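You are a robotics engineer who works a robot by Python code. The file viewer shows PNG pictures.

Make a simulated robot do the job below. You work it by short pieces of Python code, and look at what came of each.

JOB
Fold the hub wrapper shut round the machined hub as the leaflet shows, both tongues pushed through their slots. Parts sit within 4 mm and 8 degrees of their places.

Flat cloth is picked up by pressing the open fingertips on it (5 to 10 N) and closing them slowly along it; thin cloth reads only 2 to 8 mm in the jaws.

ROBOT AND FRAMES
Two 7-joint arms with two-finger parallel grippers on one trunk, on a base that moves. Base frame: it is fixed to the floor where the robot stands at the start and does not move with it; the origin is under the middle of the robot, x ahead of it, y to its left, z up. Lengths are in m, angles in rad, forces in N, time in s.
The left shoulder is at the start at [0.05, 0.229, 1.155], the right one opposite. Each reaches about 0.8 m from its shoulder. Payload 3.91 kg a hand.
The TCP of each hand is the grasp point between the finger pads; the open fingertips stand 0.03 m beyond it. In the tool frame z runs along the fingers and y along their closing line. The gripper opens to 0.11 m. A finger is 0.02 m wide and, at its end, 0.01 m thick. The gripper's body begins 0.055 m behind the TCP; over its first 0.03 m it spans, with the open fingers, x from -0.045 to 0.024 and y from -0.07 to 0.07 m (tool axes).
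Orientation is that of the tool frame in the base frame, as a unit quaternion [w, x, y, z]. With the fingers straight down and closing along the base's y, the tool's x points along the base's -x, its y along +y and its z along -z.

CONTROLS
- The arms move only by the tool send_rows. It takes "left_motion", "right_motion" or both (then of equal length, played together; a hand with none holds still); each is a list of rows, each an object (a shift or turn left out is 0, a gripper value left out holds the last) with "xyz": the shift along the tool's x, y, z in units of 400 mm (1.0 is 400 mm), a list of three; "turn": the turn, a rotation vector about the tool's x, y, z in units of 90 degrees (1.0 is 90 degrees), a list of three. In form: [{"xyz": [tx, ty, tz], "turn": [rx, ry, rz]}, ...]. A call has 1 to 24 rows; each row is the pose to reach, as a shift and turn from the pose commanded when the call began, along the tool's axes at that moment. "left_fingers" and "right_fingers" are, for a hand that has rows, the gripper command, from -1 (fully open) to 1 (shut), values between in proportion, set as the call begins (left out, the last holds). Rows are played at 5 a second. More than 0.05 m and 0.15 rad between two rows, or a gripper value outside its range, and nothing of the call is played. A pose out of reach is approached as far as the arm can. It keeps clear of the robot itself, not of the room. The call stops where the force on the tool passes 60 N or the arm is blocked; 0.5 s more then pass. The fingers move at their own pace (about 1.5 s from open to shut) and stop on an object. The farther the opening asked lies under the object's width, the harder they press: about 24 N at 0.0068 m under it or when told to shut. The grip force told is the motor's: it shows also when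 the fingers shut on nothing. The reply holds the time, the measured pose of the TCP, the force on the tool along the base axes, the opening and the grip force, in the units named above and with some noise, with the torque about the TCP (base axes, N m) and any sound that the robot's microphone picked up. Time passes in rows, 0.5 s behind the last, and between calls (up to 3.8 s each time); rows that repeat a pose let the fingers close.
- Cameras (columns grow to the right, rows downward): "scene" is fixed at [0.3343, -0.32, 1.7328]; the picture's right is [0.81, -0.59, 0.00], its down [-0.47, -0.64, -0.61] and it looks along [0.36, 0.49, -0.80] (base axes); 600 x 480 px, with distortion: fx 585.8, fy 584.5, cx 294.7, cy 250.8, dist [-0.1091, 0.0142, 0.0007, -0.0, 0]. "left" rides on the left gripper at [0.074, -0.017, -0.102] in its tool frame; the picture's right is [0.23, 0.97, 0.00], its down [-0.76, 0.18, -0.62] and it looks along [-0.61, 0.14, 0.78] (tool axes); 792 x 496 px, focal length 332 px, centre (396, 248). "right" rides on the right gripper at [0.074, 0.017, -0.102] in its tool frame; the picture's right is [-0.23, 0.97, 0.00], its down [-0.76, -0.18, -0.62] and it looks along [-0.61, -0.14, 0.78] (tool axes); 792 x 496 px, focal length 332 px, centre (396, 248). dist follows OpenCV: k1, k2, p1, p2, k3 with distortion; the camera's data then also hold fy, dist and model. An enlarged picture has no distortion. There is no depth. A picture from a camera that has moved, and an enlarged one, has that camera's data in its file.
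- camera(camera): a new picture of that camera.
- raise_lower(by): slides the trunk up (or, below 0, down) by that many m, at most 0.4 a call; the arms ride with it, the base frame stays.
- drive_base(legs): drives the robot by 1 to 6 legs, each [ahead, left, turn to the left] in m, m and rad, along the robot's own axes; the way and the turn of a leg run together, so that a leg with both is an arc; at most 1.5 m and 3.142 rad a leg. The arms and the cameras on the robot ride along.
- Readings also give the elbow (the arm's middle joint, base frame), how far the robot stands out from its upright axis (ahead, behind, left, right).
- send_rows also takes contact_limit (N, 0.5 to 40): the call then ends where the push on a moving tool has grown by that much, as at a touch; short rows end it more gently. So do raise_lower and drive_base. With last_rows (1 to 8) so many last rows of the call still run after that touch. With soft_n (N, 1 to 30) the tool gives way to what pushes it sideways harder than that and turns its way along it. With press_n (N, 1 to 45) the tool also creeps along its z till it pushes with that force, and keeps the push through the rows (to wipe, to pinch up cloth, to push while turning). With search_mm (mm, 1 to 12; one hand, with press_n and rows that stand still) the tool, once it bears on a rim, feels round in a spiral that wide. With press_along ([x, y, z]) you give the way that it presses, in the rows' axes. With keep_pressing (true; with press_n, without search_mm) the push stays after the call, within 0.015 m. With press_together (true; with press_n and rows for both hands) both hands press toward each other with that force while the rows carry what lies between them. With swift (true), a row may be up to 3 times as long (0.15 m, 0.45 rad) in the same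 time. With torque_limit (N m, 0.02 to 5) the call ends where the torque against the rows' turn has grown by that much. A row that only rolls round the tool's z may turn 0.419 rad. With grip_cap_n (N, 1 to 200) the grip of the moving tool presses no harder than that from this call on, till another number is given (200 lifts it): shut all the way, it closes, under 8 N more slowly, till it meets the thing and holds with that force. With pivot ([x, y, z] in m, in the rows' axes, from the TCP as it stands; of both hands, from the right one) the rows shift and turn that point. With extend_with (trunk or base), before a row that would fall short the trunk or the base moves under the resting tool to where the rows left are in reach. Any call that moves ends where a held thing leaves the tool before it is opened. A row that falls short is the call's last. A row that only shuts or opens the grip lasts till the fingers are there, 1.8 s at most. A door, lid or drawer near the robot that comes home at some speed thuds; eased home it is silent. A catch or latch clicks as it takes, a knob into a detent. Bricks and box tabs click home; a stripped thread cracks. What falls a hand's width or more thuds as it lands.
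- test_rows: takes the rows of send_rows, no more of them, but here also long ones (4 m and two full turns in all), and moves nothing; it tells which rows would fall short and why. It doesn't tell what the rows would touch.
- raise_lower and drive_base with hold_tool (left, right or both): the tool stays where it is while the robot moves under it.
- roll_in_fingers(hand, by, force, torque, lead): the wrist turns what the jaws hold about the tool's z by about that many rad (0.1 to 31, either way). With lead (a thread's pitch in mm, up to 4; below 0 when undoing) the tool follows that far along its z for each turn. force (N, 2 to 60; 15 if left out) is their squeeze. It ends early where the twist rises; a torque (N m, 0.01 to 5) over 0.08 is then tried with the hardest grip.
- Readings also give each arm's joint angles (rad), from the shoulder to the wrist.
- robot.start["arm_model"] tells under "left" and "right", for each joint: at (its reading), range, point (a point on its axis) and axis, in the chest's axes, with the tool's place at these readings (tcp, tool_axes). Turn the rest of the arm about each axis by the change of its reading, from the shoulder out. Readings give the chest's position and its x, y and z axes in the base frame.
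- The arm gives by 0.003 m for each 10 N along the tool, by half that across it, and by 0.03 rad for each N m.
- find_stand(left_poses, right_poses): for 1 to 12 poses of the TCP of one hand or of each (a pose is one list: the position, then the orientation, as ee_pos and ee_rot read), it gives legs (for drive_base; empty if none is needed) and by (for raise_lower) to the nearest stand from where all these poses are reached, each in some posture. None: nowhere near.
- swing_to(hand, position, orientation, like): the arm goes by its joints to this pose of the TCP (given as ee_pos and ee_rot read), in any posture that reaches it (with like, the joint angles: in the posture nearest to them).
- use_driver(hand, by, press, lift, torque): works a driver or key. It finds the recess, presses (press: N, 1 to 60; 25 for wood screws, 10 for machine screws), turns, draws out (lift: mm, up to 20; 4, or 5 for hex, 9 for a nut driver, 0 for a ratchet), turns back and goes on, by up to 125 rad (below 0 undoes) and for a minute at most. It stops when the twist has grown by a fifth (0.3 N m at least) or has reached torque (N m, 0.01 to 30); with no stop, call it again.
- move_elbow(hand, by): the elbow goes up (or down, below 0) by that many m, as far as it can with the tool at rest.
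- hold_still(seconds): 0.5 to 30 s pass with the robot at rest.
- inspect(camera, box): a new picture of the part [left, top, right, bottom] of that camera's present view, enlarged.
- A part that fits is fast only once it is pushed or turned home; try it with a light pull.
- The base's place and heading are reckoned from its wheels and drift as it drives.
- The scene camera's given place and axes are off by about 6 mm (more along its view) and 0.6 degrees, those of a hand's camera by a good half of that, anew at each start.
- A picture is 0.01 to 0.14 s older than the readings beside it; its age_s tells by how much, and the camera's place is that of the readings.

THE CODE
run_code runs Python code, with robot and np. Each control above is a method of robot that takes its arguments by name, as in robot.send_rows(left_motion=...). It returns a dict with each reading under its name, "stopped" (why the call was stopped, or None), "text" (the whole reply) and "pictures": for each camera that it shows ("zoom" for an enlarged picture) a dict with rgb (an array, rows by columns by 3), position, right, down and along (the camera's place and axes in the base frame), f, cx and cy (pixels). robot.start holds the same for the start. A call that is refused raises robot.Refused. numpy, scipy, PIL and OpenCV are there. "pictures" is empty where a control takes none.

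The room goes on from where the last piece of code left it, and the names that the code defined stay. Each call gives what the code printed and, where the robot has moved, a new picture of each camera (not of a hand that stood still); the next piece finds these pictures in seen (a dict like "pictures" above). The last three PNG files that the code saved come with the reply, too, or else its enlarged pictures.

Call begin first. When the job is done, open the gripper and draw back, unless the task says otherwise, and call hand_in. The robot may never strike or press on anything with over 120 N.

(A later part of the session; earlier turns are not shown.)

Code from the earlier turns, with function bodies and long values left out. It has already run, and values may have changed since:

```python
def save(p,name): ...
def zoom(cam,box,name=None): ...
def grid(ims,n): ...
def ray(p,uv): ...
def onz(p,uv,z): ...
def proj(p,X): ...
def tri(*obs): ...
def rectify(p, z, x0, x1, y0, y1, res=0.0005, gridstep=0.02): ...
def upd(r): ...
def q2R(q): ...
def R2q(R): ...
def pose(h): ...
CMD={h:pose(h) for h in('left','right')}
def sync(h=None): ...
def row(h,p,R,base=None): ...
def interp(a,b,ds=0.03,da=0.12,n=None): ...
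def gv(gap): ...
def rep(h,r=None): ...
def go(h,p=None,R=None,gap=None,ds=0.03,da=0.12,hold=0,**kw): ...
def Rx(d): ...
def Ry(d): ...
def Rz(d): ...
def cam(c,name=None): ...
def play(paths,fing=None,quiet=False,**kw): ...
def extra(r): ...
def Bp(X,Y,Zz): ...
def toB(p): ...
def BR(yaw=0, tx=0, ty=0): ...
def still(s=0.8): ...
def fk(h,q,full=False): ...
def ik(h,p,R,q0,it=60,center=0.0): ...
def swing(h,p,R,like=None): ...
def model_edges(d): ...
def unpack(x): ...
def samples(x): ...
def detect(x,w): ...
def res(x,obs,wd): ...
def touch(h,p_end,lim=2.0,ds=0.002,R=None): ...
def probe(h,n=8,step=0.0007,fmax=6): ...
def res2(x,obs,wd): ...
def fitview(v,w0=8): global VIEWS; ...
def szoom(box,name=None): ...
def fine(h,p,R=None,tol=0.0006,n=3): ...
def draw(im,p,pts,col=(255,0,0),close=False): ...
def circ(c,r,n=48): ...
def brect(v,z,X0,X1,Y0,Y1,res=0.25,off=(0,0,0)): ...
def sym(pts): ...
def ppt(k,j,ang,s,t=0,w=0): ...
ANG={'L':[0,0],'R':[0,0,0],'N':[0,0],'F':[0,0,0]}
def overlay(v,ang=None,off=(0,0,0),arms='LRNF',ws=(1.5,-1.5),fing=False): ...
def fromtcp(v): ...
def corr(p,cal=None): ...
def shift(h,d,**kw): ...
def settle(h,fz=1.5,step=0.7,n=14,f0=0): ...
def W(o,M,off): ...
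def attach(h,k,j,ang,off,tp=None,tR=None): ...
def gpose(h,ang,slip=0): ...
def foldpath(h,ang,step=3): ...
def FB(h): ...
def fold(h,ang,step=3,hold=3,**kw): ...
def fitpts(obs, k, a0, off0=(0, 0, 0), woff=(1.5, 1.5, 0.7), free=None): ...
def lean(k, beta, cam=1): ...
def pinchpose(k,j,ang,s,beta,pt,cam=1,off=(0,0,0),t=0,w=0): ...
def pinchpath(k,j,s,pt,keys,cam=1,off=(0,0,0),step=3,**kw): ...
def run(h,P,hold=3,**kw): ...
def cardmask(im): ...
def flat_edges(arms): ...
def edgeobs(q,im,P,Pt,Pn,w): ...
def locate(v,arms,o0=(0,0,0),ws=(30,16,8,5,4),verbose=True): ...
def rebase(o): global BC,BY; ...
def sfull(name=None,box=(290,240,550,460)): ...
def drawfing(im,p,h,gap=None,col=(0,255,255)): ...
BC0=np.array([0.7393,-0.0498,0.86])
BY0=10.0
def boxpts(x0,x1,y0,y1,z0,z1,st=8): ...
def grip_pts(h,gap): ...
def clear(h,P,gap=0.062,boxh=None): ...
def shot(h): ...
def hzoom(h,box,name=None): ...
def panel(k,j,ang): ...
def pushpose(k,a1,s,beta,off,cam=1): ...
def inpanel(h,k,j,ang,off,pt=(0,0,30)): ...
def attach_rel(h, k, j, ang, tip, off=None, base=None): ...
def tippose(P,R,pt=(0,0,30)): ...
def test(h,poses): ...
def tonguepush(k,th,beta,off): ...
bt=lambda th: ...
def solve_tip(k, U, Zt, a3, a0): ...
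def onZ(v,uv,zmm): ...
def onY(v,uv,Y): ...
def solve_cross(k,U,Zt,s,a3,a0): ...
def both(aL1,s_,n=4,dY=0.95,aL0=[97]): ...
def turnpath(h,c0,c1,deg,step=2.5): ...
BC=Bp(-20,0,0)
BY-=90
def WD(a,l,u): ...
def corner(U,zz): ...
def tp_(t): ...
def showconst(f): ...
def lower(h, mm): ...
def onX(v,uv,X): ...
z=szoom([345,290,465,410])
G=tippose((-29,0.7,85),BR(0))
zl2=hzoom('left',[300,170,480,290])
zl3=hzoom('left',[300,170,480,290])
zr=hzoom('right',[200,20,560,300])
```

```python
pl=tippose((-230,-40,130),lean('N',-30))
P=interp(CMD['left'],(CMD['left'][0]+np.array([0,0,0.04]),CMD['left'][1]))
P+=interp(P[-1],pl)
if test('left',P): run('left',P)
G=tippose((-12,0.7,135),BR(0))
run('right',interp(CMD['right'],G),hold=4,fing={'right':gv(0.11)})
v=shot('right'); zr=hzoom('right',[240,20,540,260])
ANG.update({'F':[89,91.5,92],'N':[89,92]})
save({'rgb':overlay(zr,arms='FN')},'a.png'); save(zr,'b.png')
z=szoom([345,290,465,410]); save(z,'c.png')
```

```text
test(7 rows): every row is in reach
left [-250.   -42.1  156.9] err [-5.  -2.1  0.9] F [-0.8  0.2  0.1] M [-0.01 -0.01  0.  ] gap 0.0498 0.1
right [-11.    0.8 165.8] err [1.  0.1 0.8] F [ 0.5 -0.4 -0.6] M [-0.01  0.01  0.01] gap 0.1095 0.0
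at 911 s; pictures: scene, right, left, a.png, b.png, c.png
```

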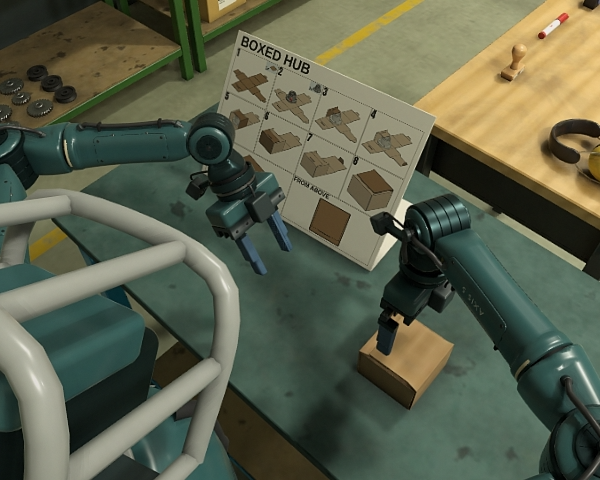

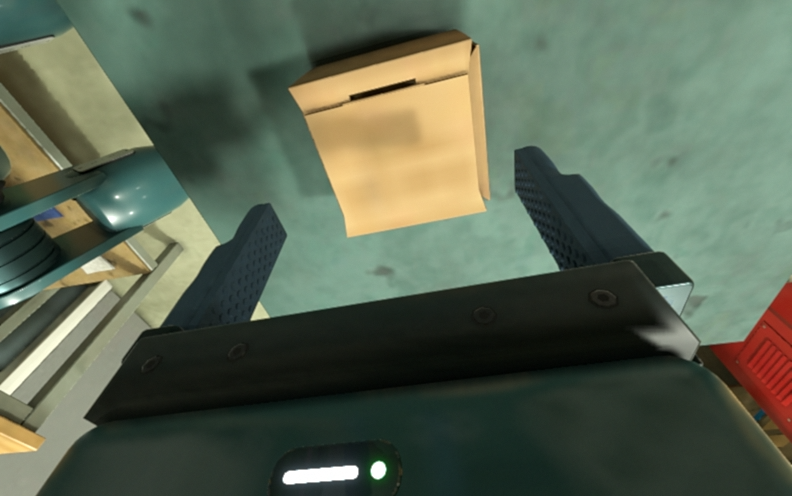

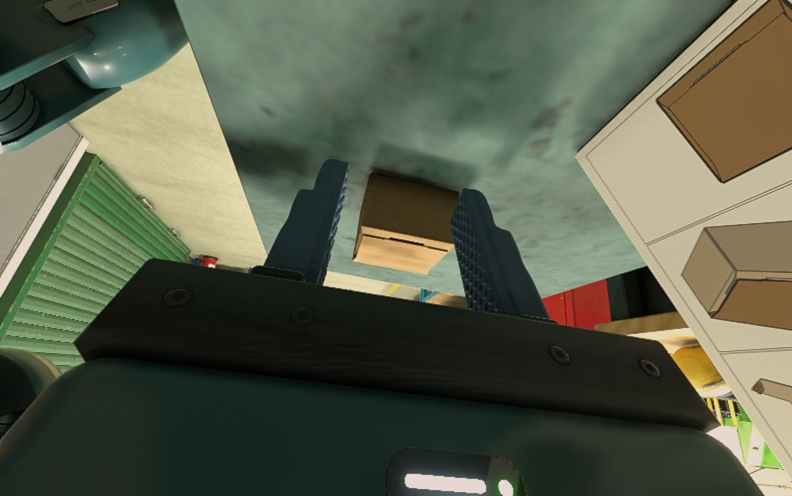

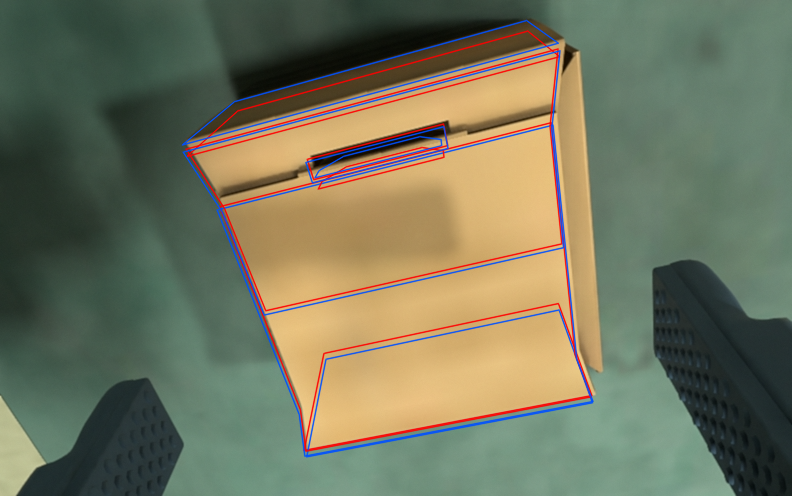

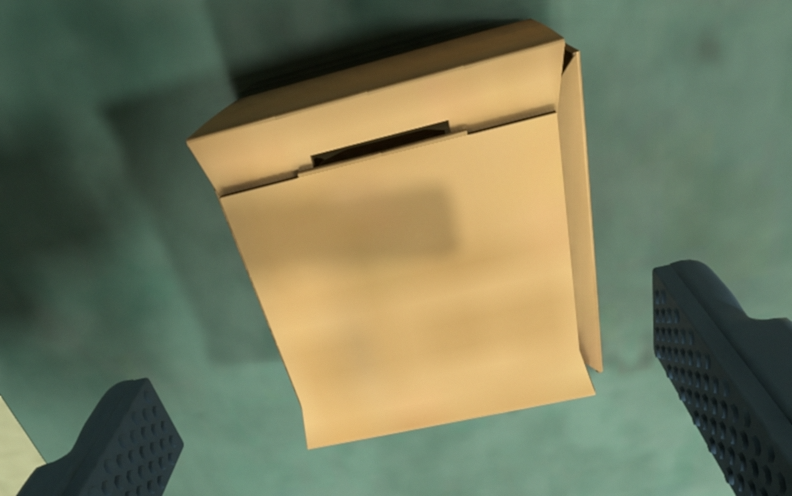

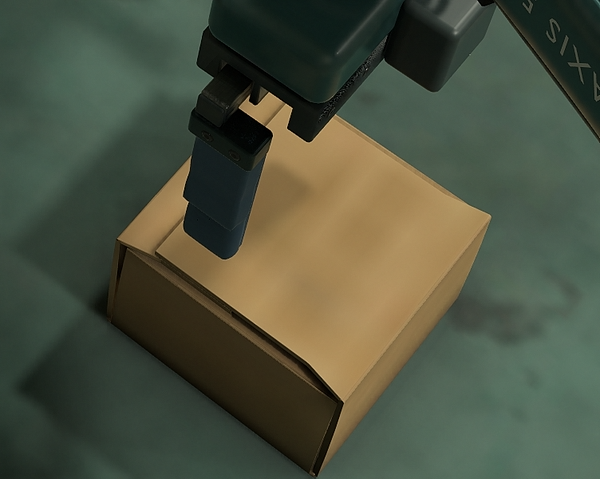

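```python
rebase((-0.3,0.6,0))
G=tippose((0,0.5,67.8),BR(0))
run('right',interp(CMD['right'],G,ds=0.015),hold=3)
print(BC,BY,BC0,BY0)
P=turnpath('right',BC,BC0,BY0-BY); print(len(P)); test('right',P)
z=szoom([345,290,465,410]); save(z,'c.png')
```

```text
box at [ 0.7261 -0.0738  0.86  ] -76.82
right [-0.2  1.2 96.3] err [-0.2  0.7 -1.5] F [ 0.6 -0.  -0.7] M [ 0.01  0.02 -0.04] gap 0.1095 0.1
[ 0.7261 -0.0738  0.86  ] -76.82330073818251 [ 0.7393 -0.0498  0.86  ] 10.0
35
test(18 rows): every row is in reach
at 913 s; pictures: scene, right, c.png
```

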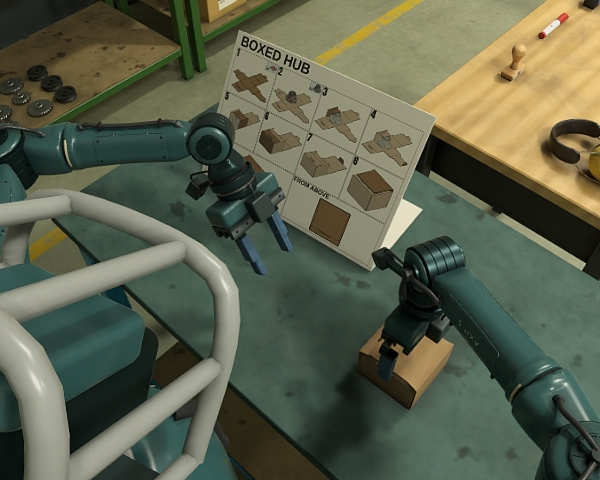

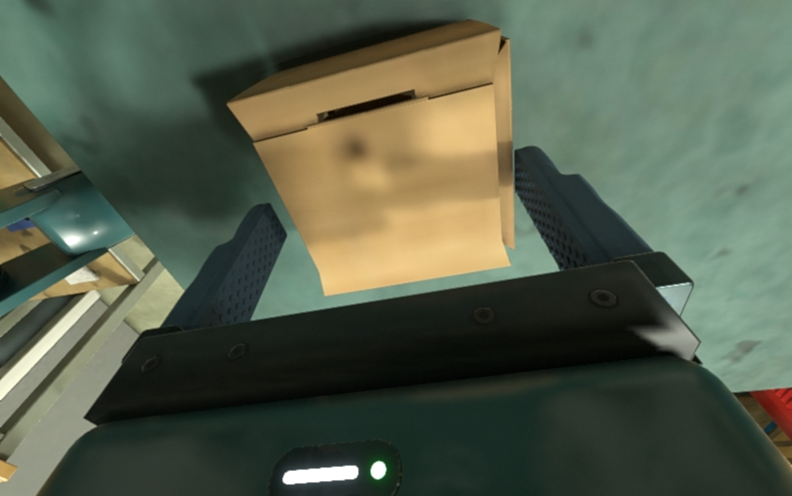

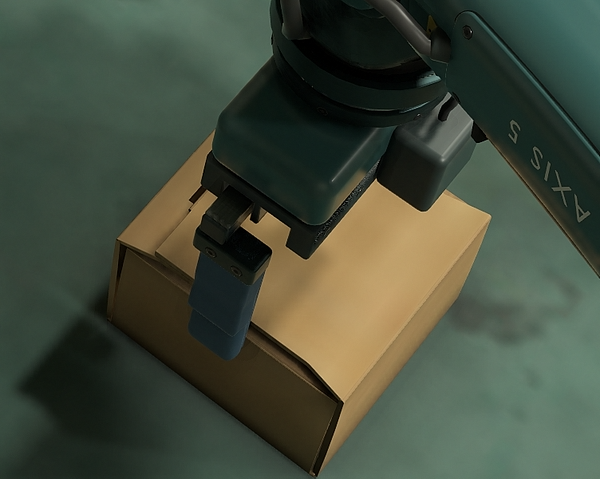

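```python
go('right',gap=0.085,hold=8,grip_cap_n=14)
P=turnpath('right',BC,BC0,BY0-BY)
run('right',P[:12],hold=2)
zr=hzoom('right',[200,0,560,300]); save(zr,'a.png')
```

```text
right t 915.8 p [ 0.7273 -0.0732  0.9565] err mm [ 0.7  0.5 -1.3] deg [ 0.1  0.3 -0.3] F [2.7, -1.2, 0.8] M [0.0, 0.04, 0.0] gap 0.0941 grip 13.4 stop None
right [-3.4  6.5 97. ] err [ 3.8 -0.3 -0.8] F [ 1.8 -1.  -0.3] M [ 0.01  0.06 -0.11] gap 0.0941 13.4
at 919 s; pictures: scene, right, a.png
```

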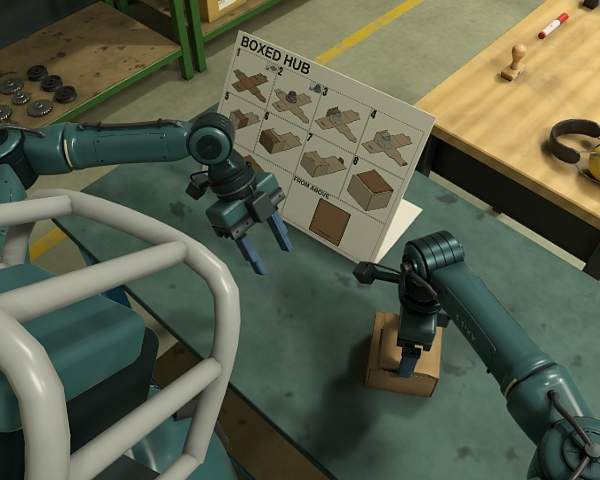

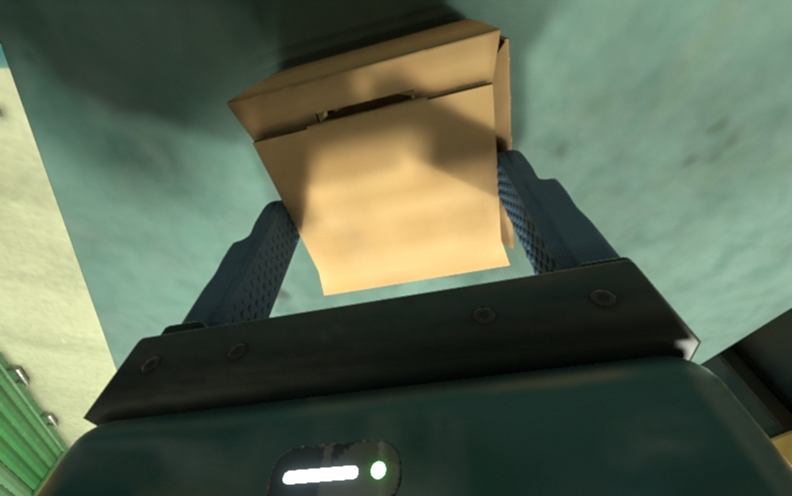

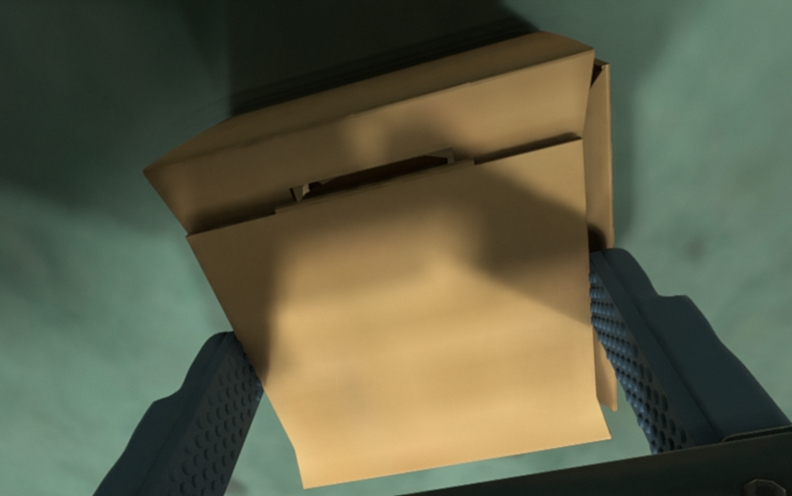

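```python
run('right',P[12:24],hold=1)
run('right',P[24:],hold=3)
BCr,BYr=BC.copy(),BY
BC=np.array(BC0,float).copy(); BY=float(BY0)
go('right',gap=0.11,hold=6)
shift('right',[0,0,35],hold=1)
G=tippose((-12,0,135),BR(0))
run('right',interp(CMD['right'],G),hold=4)
v=shot('right'); zr=hzoom('right',[240,20,540,260])
ANG.update({'F':[90,90.5,92],'N':[88,92]})
save({'rgb':overlay(zr,arms='FN')},'a.png'); save(zr,'b.png')
z=szoom([345,270,475,400]); save({'rgb':overlay(z,arms='FNR')},'c.png')
```

```text
right [-11.8  12.6  98.3] err [ 2.6 -0.2  0.5] F [-0.1 -0.5 -2. ] M [-0.19 -0.16 -0.08] gap 0.0941 13.9
right [-17.6  16.6  99.3] err [ 3.3 -1.7  1.5] F [-0.1 -0.3 -2.8] M [ 0.02 -0.01 -0.12] gap 0.0941 12.6
right t 927.2 p [ 0.7386 -0.0527  0.959 ] err mm [-0.6 -3.4  1.2] deg [-0.1 -0.  -0. ] F [0.0, -0.5, 0.3] M [0.01, -0.01, 0.01] gap 0.1101 grip 0.2 stop None
right t 928.3 p [ 0.7406 -0.0514  0.9909] err mm [ 1.4 -2.1 -1.9] deg [-0.2  0.1 -0. ] F [0.5, 0.0, 0.1] M [0.0, -0.03, -0.03] gap 0.1101 grip 0.1 stop None
right [ -9.7  -2.5 164.6] err [ 2.3 -2.5 -0.4] F [-0.8  0.  -0.1] M [-0.03  0.01 -0.03] gap 0.1101 0.1
at 930 s; pictures: scene, right, a.png, b.png, c.png
```

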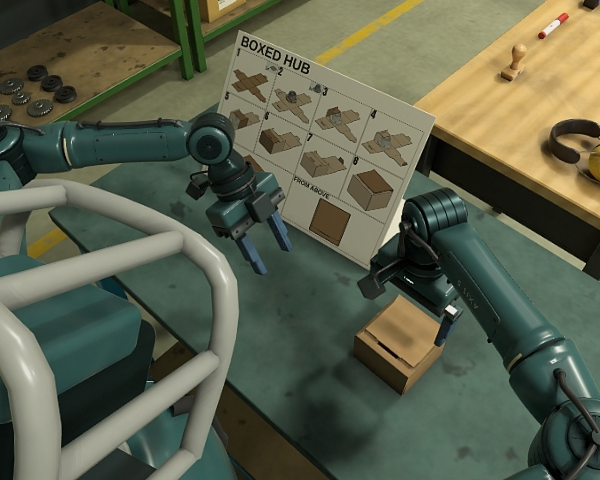

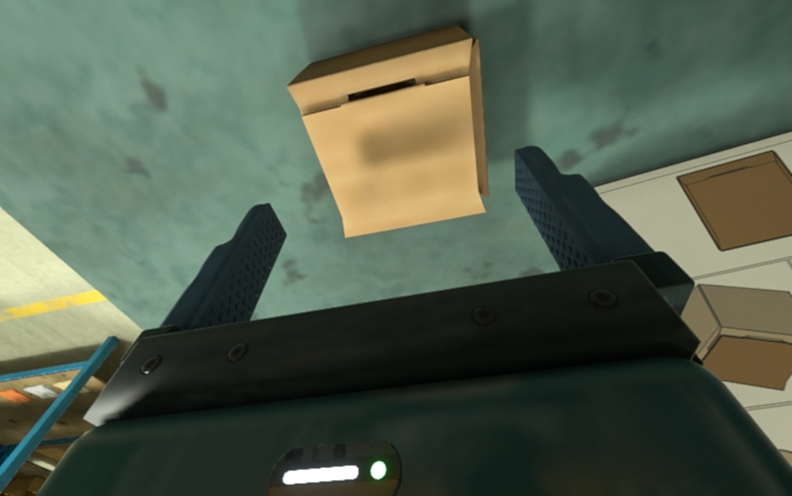

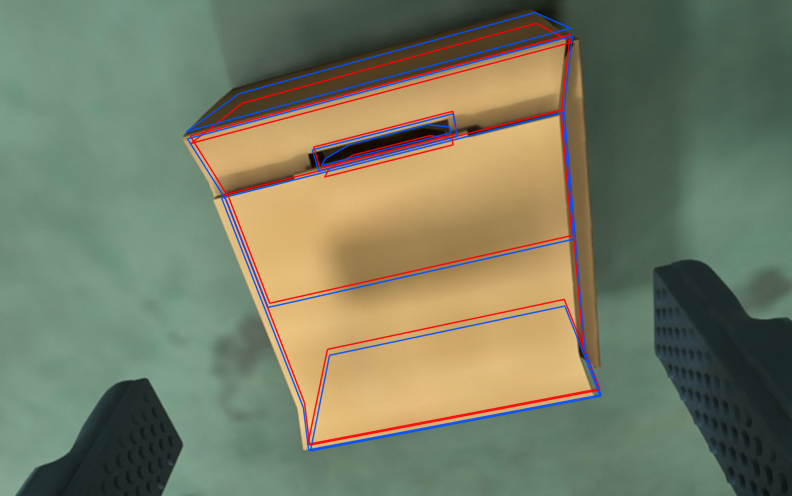

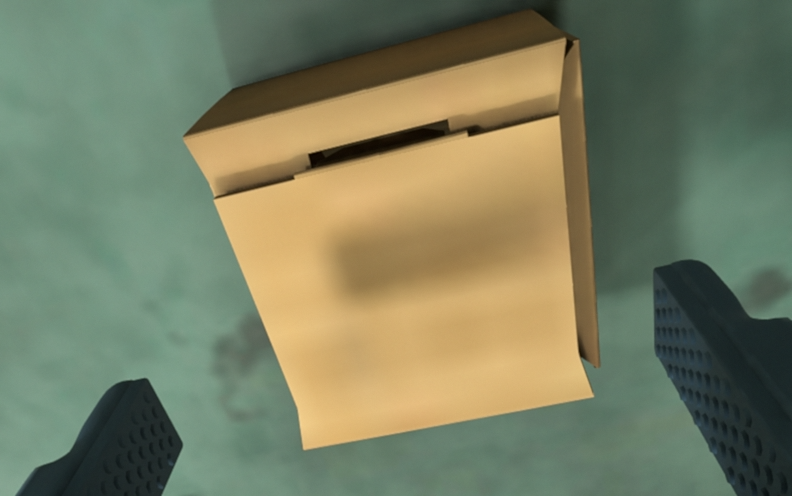

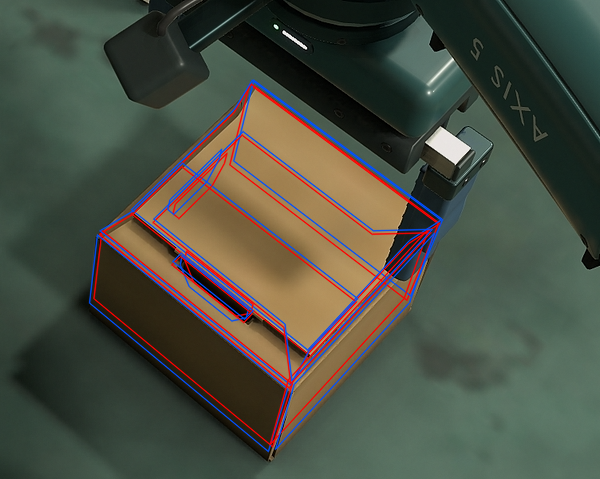

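```python
rebase((0,-1.6,0))
go('right',gap=0.03,hold=2,grip_cap_n=200)
G=tippose((-29.5,2,85),BR(0))
run('right',interp(CMD['right'],G),hold=2)
z=szoom([345,290,455,400]); save(z,'a.png')
shift('right',[0,0,-8],hold=2)
settle('right',fz=5,step=0.7,n=12)
print(FB('right'), toB(pose('right')[0]))
z=szoom([345,290,455,400]); save(z,'b.png')
shift('right',[0,0,12],hold=2)
run('right',interp(CMD['right'],tippose((20,-60,170),BR(0))),hold=3,fing={'right':gv(0.11)})
z=szoom([345,290,455,400]); save(z,'c.png')
```

```text
box at [ 0.7396 -0.0514  0.86  ] 10.0
right t 931.3 p [ 0.7301 -0.0538  1.0245] err mm [ 2.6 -1.9 -0.5] deg [-0.1 -0.  -0. ] F [-0.2, 0.2, 0.3] M [0.0, 0.0, -0.01] gap 0.0306 grip 0.1 stop None
right [-26.3   1.2 113.7] err [ 3.2 -0.8 -1.3] F [-0.9  0.4 -0.2] M [-0.03 -0.02  0.02] gap 0.0306 0.1
right t 933.1 p [ 0.7113 -0.0558  0.9678] err mm [ 1.1 -1.3  0.8] deg [-0.1 -0.  -0. ] F [0.3, -0.5, 1.1] M [0.0, -0.02, 0.02] gap 0.0306 grip 0.1 stop None
settle 10 [-29.989   -2.0479 102.2   ] [-4.3, -0.1, 6.3]
(array([-4.252 ,  0.6482,  6.3   ]), array([0.0319, 0.0655, 0.04  ])) [-29.989   -2.0479 102.2   ]
right t 941.6 p [ 0.7119 -0.0573  0.9706] err mm [ 1.7 -2.8 -0.7] deg [-0.2  0.1 -0. ] F [0.7, 0.3, -0.5] M [0.01, -0.01, -0.02] gap 0.0302 grip 0.1 stop None
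right [ 21.1 -63.7 200.1] err [ 1.1 -3.7  0.1] F [-0.  -0.1 -0.2] M [-0.   -0.01 -0.01] gap 0.1101 0.1
at 943 s; pictures: scene, right, a.png, b.png, c.png
```

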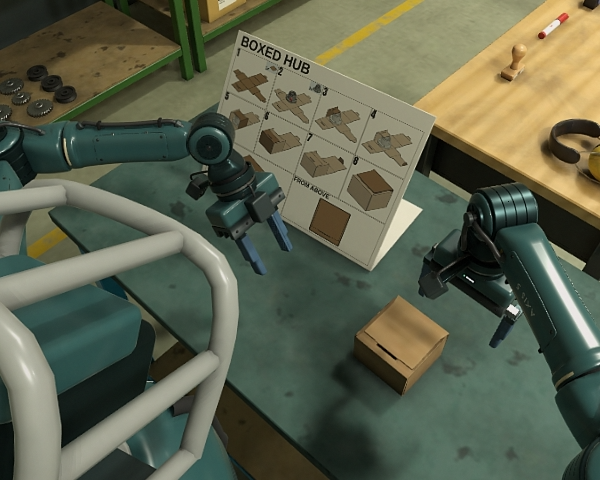

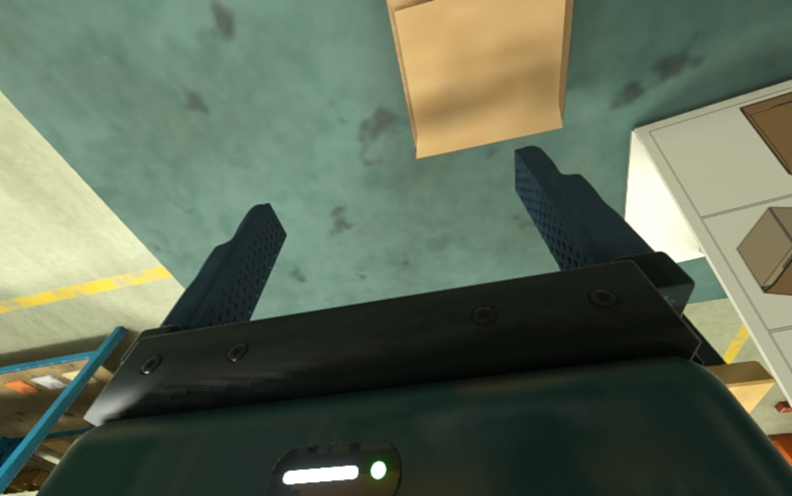

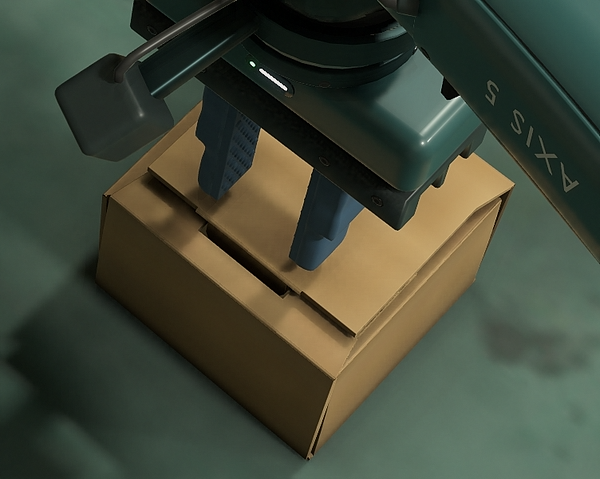

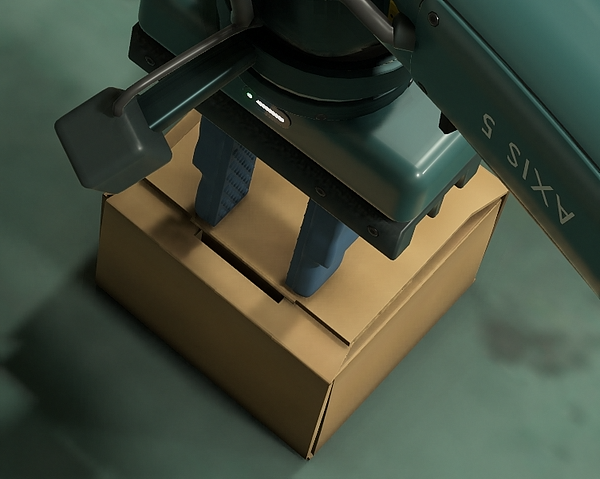

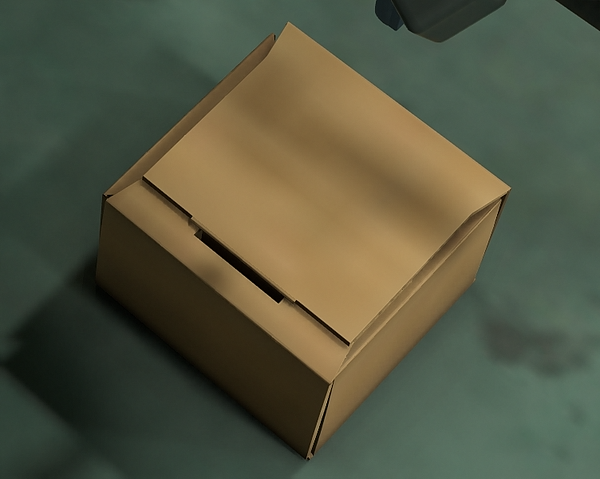

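```python
vs=shot('scene')
for uv in [(370,270),(203,175)]: print(onZ(vs,uv,0).round(0))
print(toB(pose('left')[0]))
G=tippose((-25,125,62),lean('L',-50))
upL=(G[0]+np.array([0,0,0.06]),G[1])
P=interp(CMD['left'],upL)+interp(upL,G)
clear('left',P,0.05,74); test('left',P)
mx=-1e9
for q in P:
    for nm,pts in grip_pts(0.05).items():
        W_=np.array([toB(q[0]+q[1]@(np.array(x)/1000)) for x in pts])
        mx=max(mx,W_[:,0].max())
print('max X',mx)
```

```text
[ 98. 142.   0.]
[ 43. 547.   0.]
[-72.6506 227.6498 157.4   ]
clear (table,hub) {'fing': (54, 66), 'body': (98, 133), 'cam': (61, 196), 'wrist': (129, 210)}
test(6 rows): every row is in reach
Traceback (most recent call last):
  File "code156", line 11, in <module>
    for nm,pts in grip_pts(0.05).items():
                  ~~~~~~~~^^^^^^
TypeError: grip_pts() missing 1 required positional argument: 'gap'
at 943 s; pictures: scene
```

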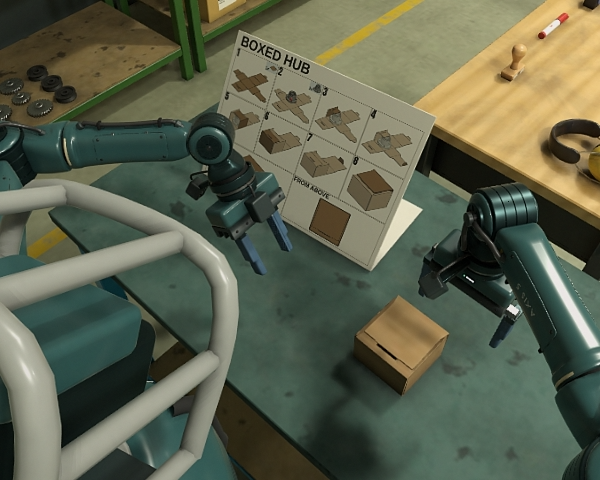

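```python
G=tippose((-28,115,62),lean('L',-50))
upL=(G[0]+np.array([0,0,0.06]),G[1])
P=interp(CMD['left'],upL)+interp(upL,G)
run('left',P,hold=4,fing={'left':gv(0.11)})
vl=shot('left')
c=proj(corr(vl),np.array([Bp(0,52,60)]))[0]; print(c)
zl=hzoom('left',[int(c[0]-85),int(c[1]-70),int(c[0]+85),int(c[1]+36)]); save(zl,'a.png')
```

```text
left [-29.4 139.1  80.2] err [-1.4  1.1 -1.1] F [-0.1 -0.3  0.1] M [-0.02  0.01 -0.01] gap 0.1099 0.0
428.40915111785125
Traceback (most recent call last):
  File "code157", line 8, in <module>
    zl=hzoom('left',[int(c[0]-85),int(c[1]-70),int(c[0]+85),int(c[1]+36)]); save(zl,'a.png')
                         ~^^^
IndexError: invalid index to scalar variable.
at 945 s; pictures: scene, left
```

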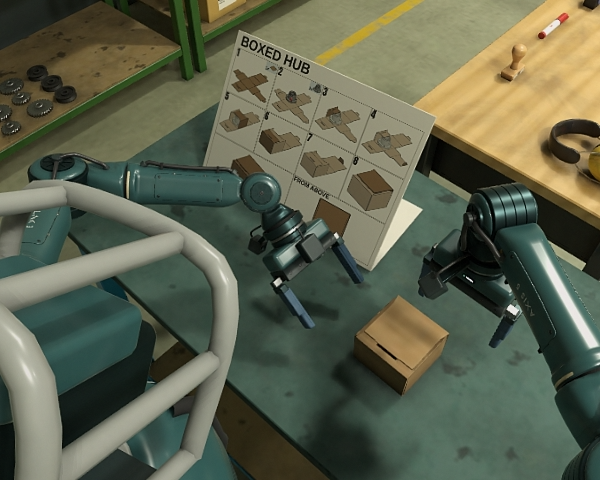

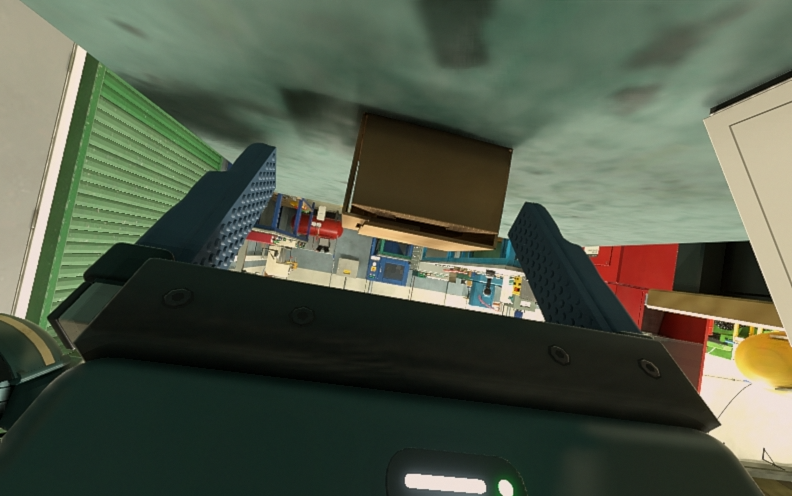

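```python
zl=hzoom('left',[335,160,515,272])
im=np.clip(255*(zl['rgb']/255.)**0.5,0,255).astype(np.uint8)[::-1,::-1]
save({'rgb':im},'a.png')
o=overlay(zl,{'L':[88,90],'R':[91.7,88,90],'N':[88,92],'F':[90,90,92]},arms='LRNF')
save({'rgb':np.clip(255*(o/255.)**0.5,0,255).astype(np.uint8)[::-1,::-1].copy()},'b.png')
```

```text
at 945 s; pictures: a.png, b.png
```

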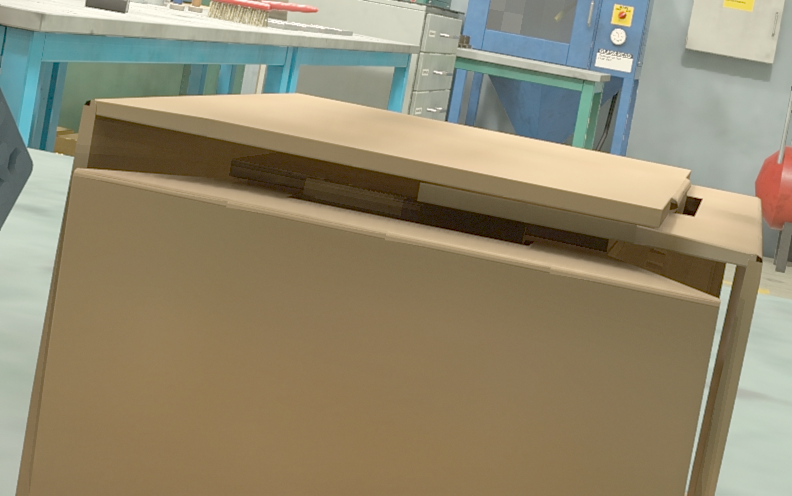

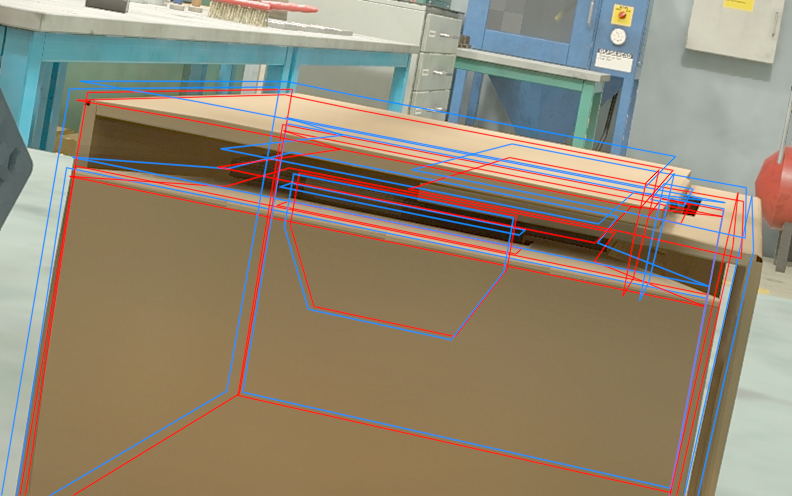

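```python
P=interp(CMD['left'],upL); P+=interp(upL,tippose((-110,200,170),lean('L',-30)))
if test('left',P): run('left',P)
P=interp(CMD['right'],tippose((-30,-190,200),BR(0)))
if test('right',P): run('right',P)
z0=szoom([345,290,455,400])
still(25)
z1=szoom([345,290,455,400]); save(z1,'a.png')
d=np.abs(z0['rgb'].astype(int)-z1['rgb'].astype(int)); print(d.mean(), np.percentile(d,99.9))
zl=szoom([200,25,440,275]); save(zl,'b.png')
```

```text
test(8 rows): every row is in reach
left [-108.8  216.7  197. ] err [1.2 1.7 1. ] F [-0.2  1.2 -0.1] M [0.   0.01 0.01] gap 0.1099 0.0
test(5 rows): every row is in reach
right [ -30.  -193.7  229.4] err [ 0.  -3.7 -0.6] F [ 0.1 -0.3 -0.5] M [-0.01 -0.01  0.01] gap 0.1101 0.1
0.8125759684527952 4.0
at 974 s; pictures: scene, right, left, a.png, b.png
```

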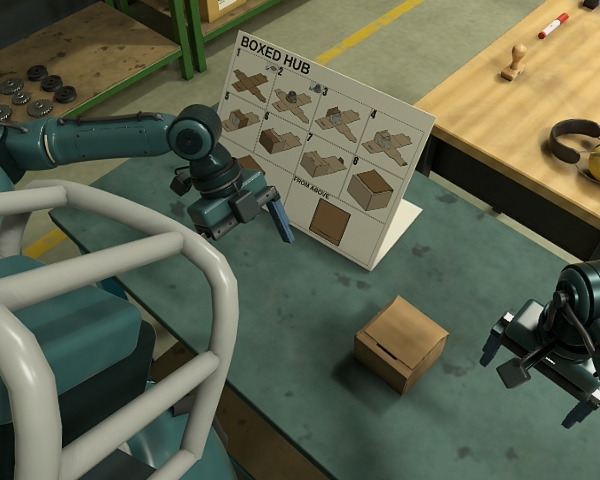

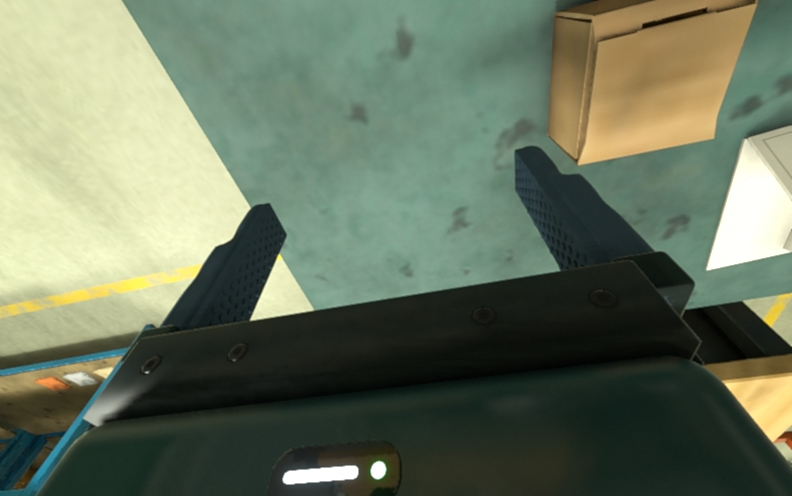

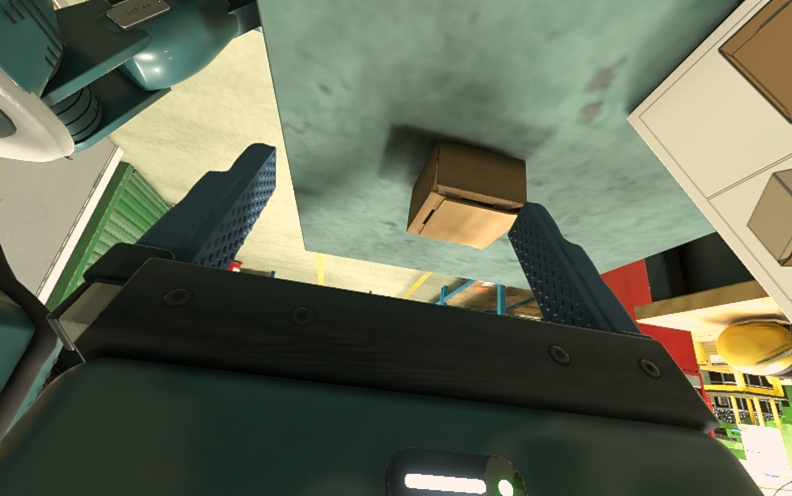

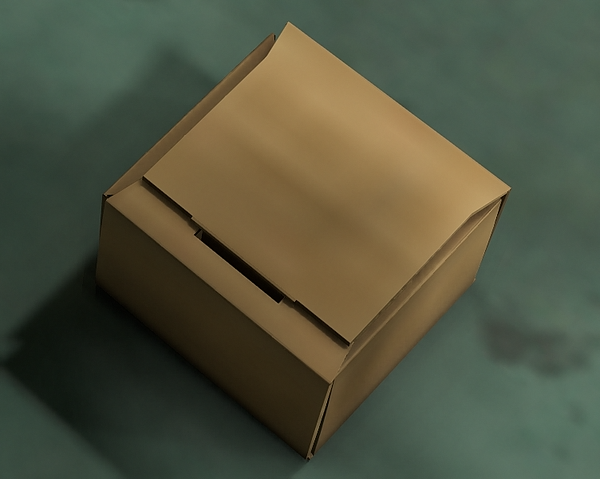

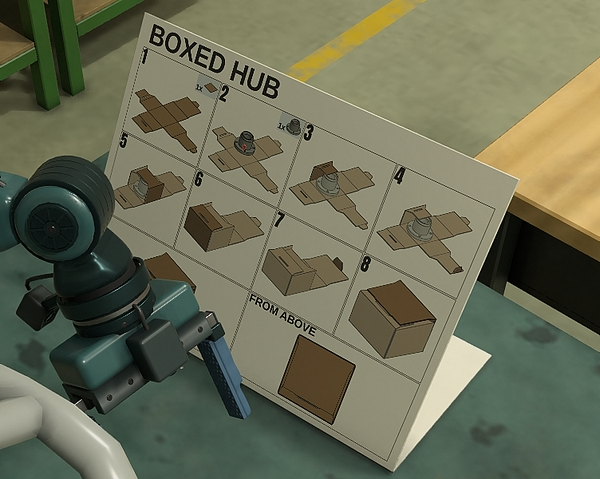

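Request:
hand_in()

```text
Handed in.
```

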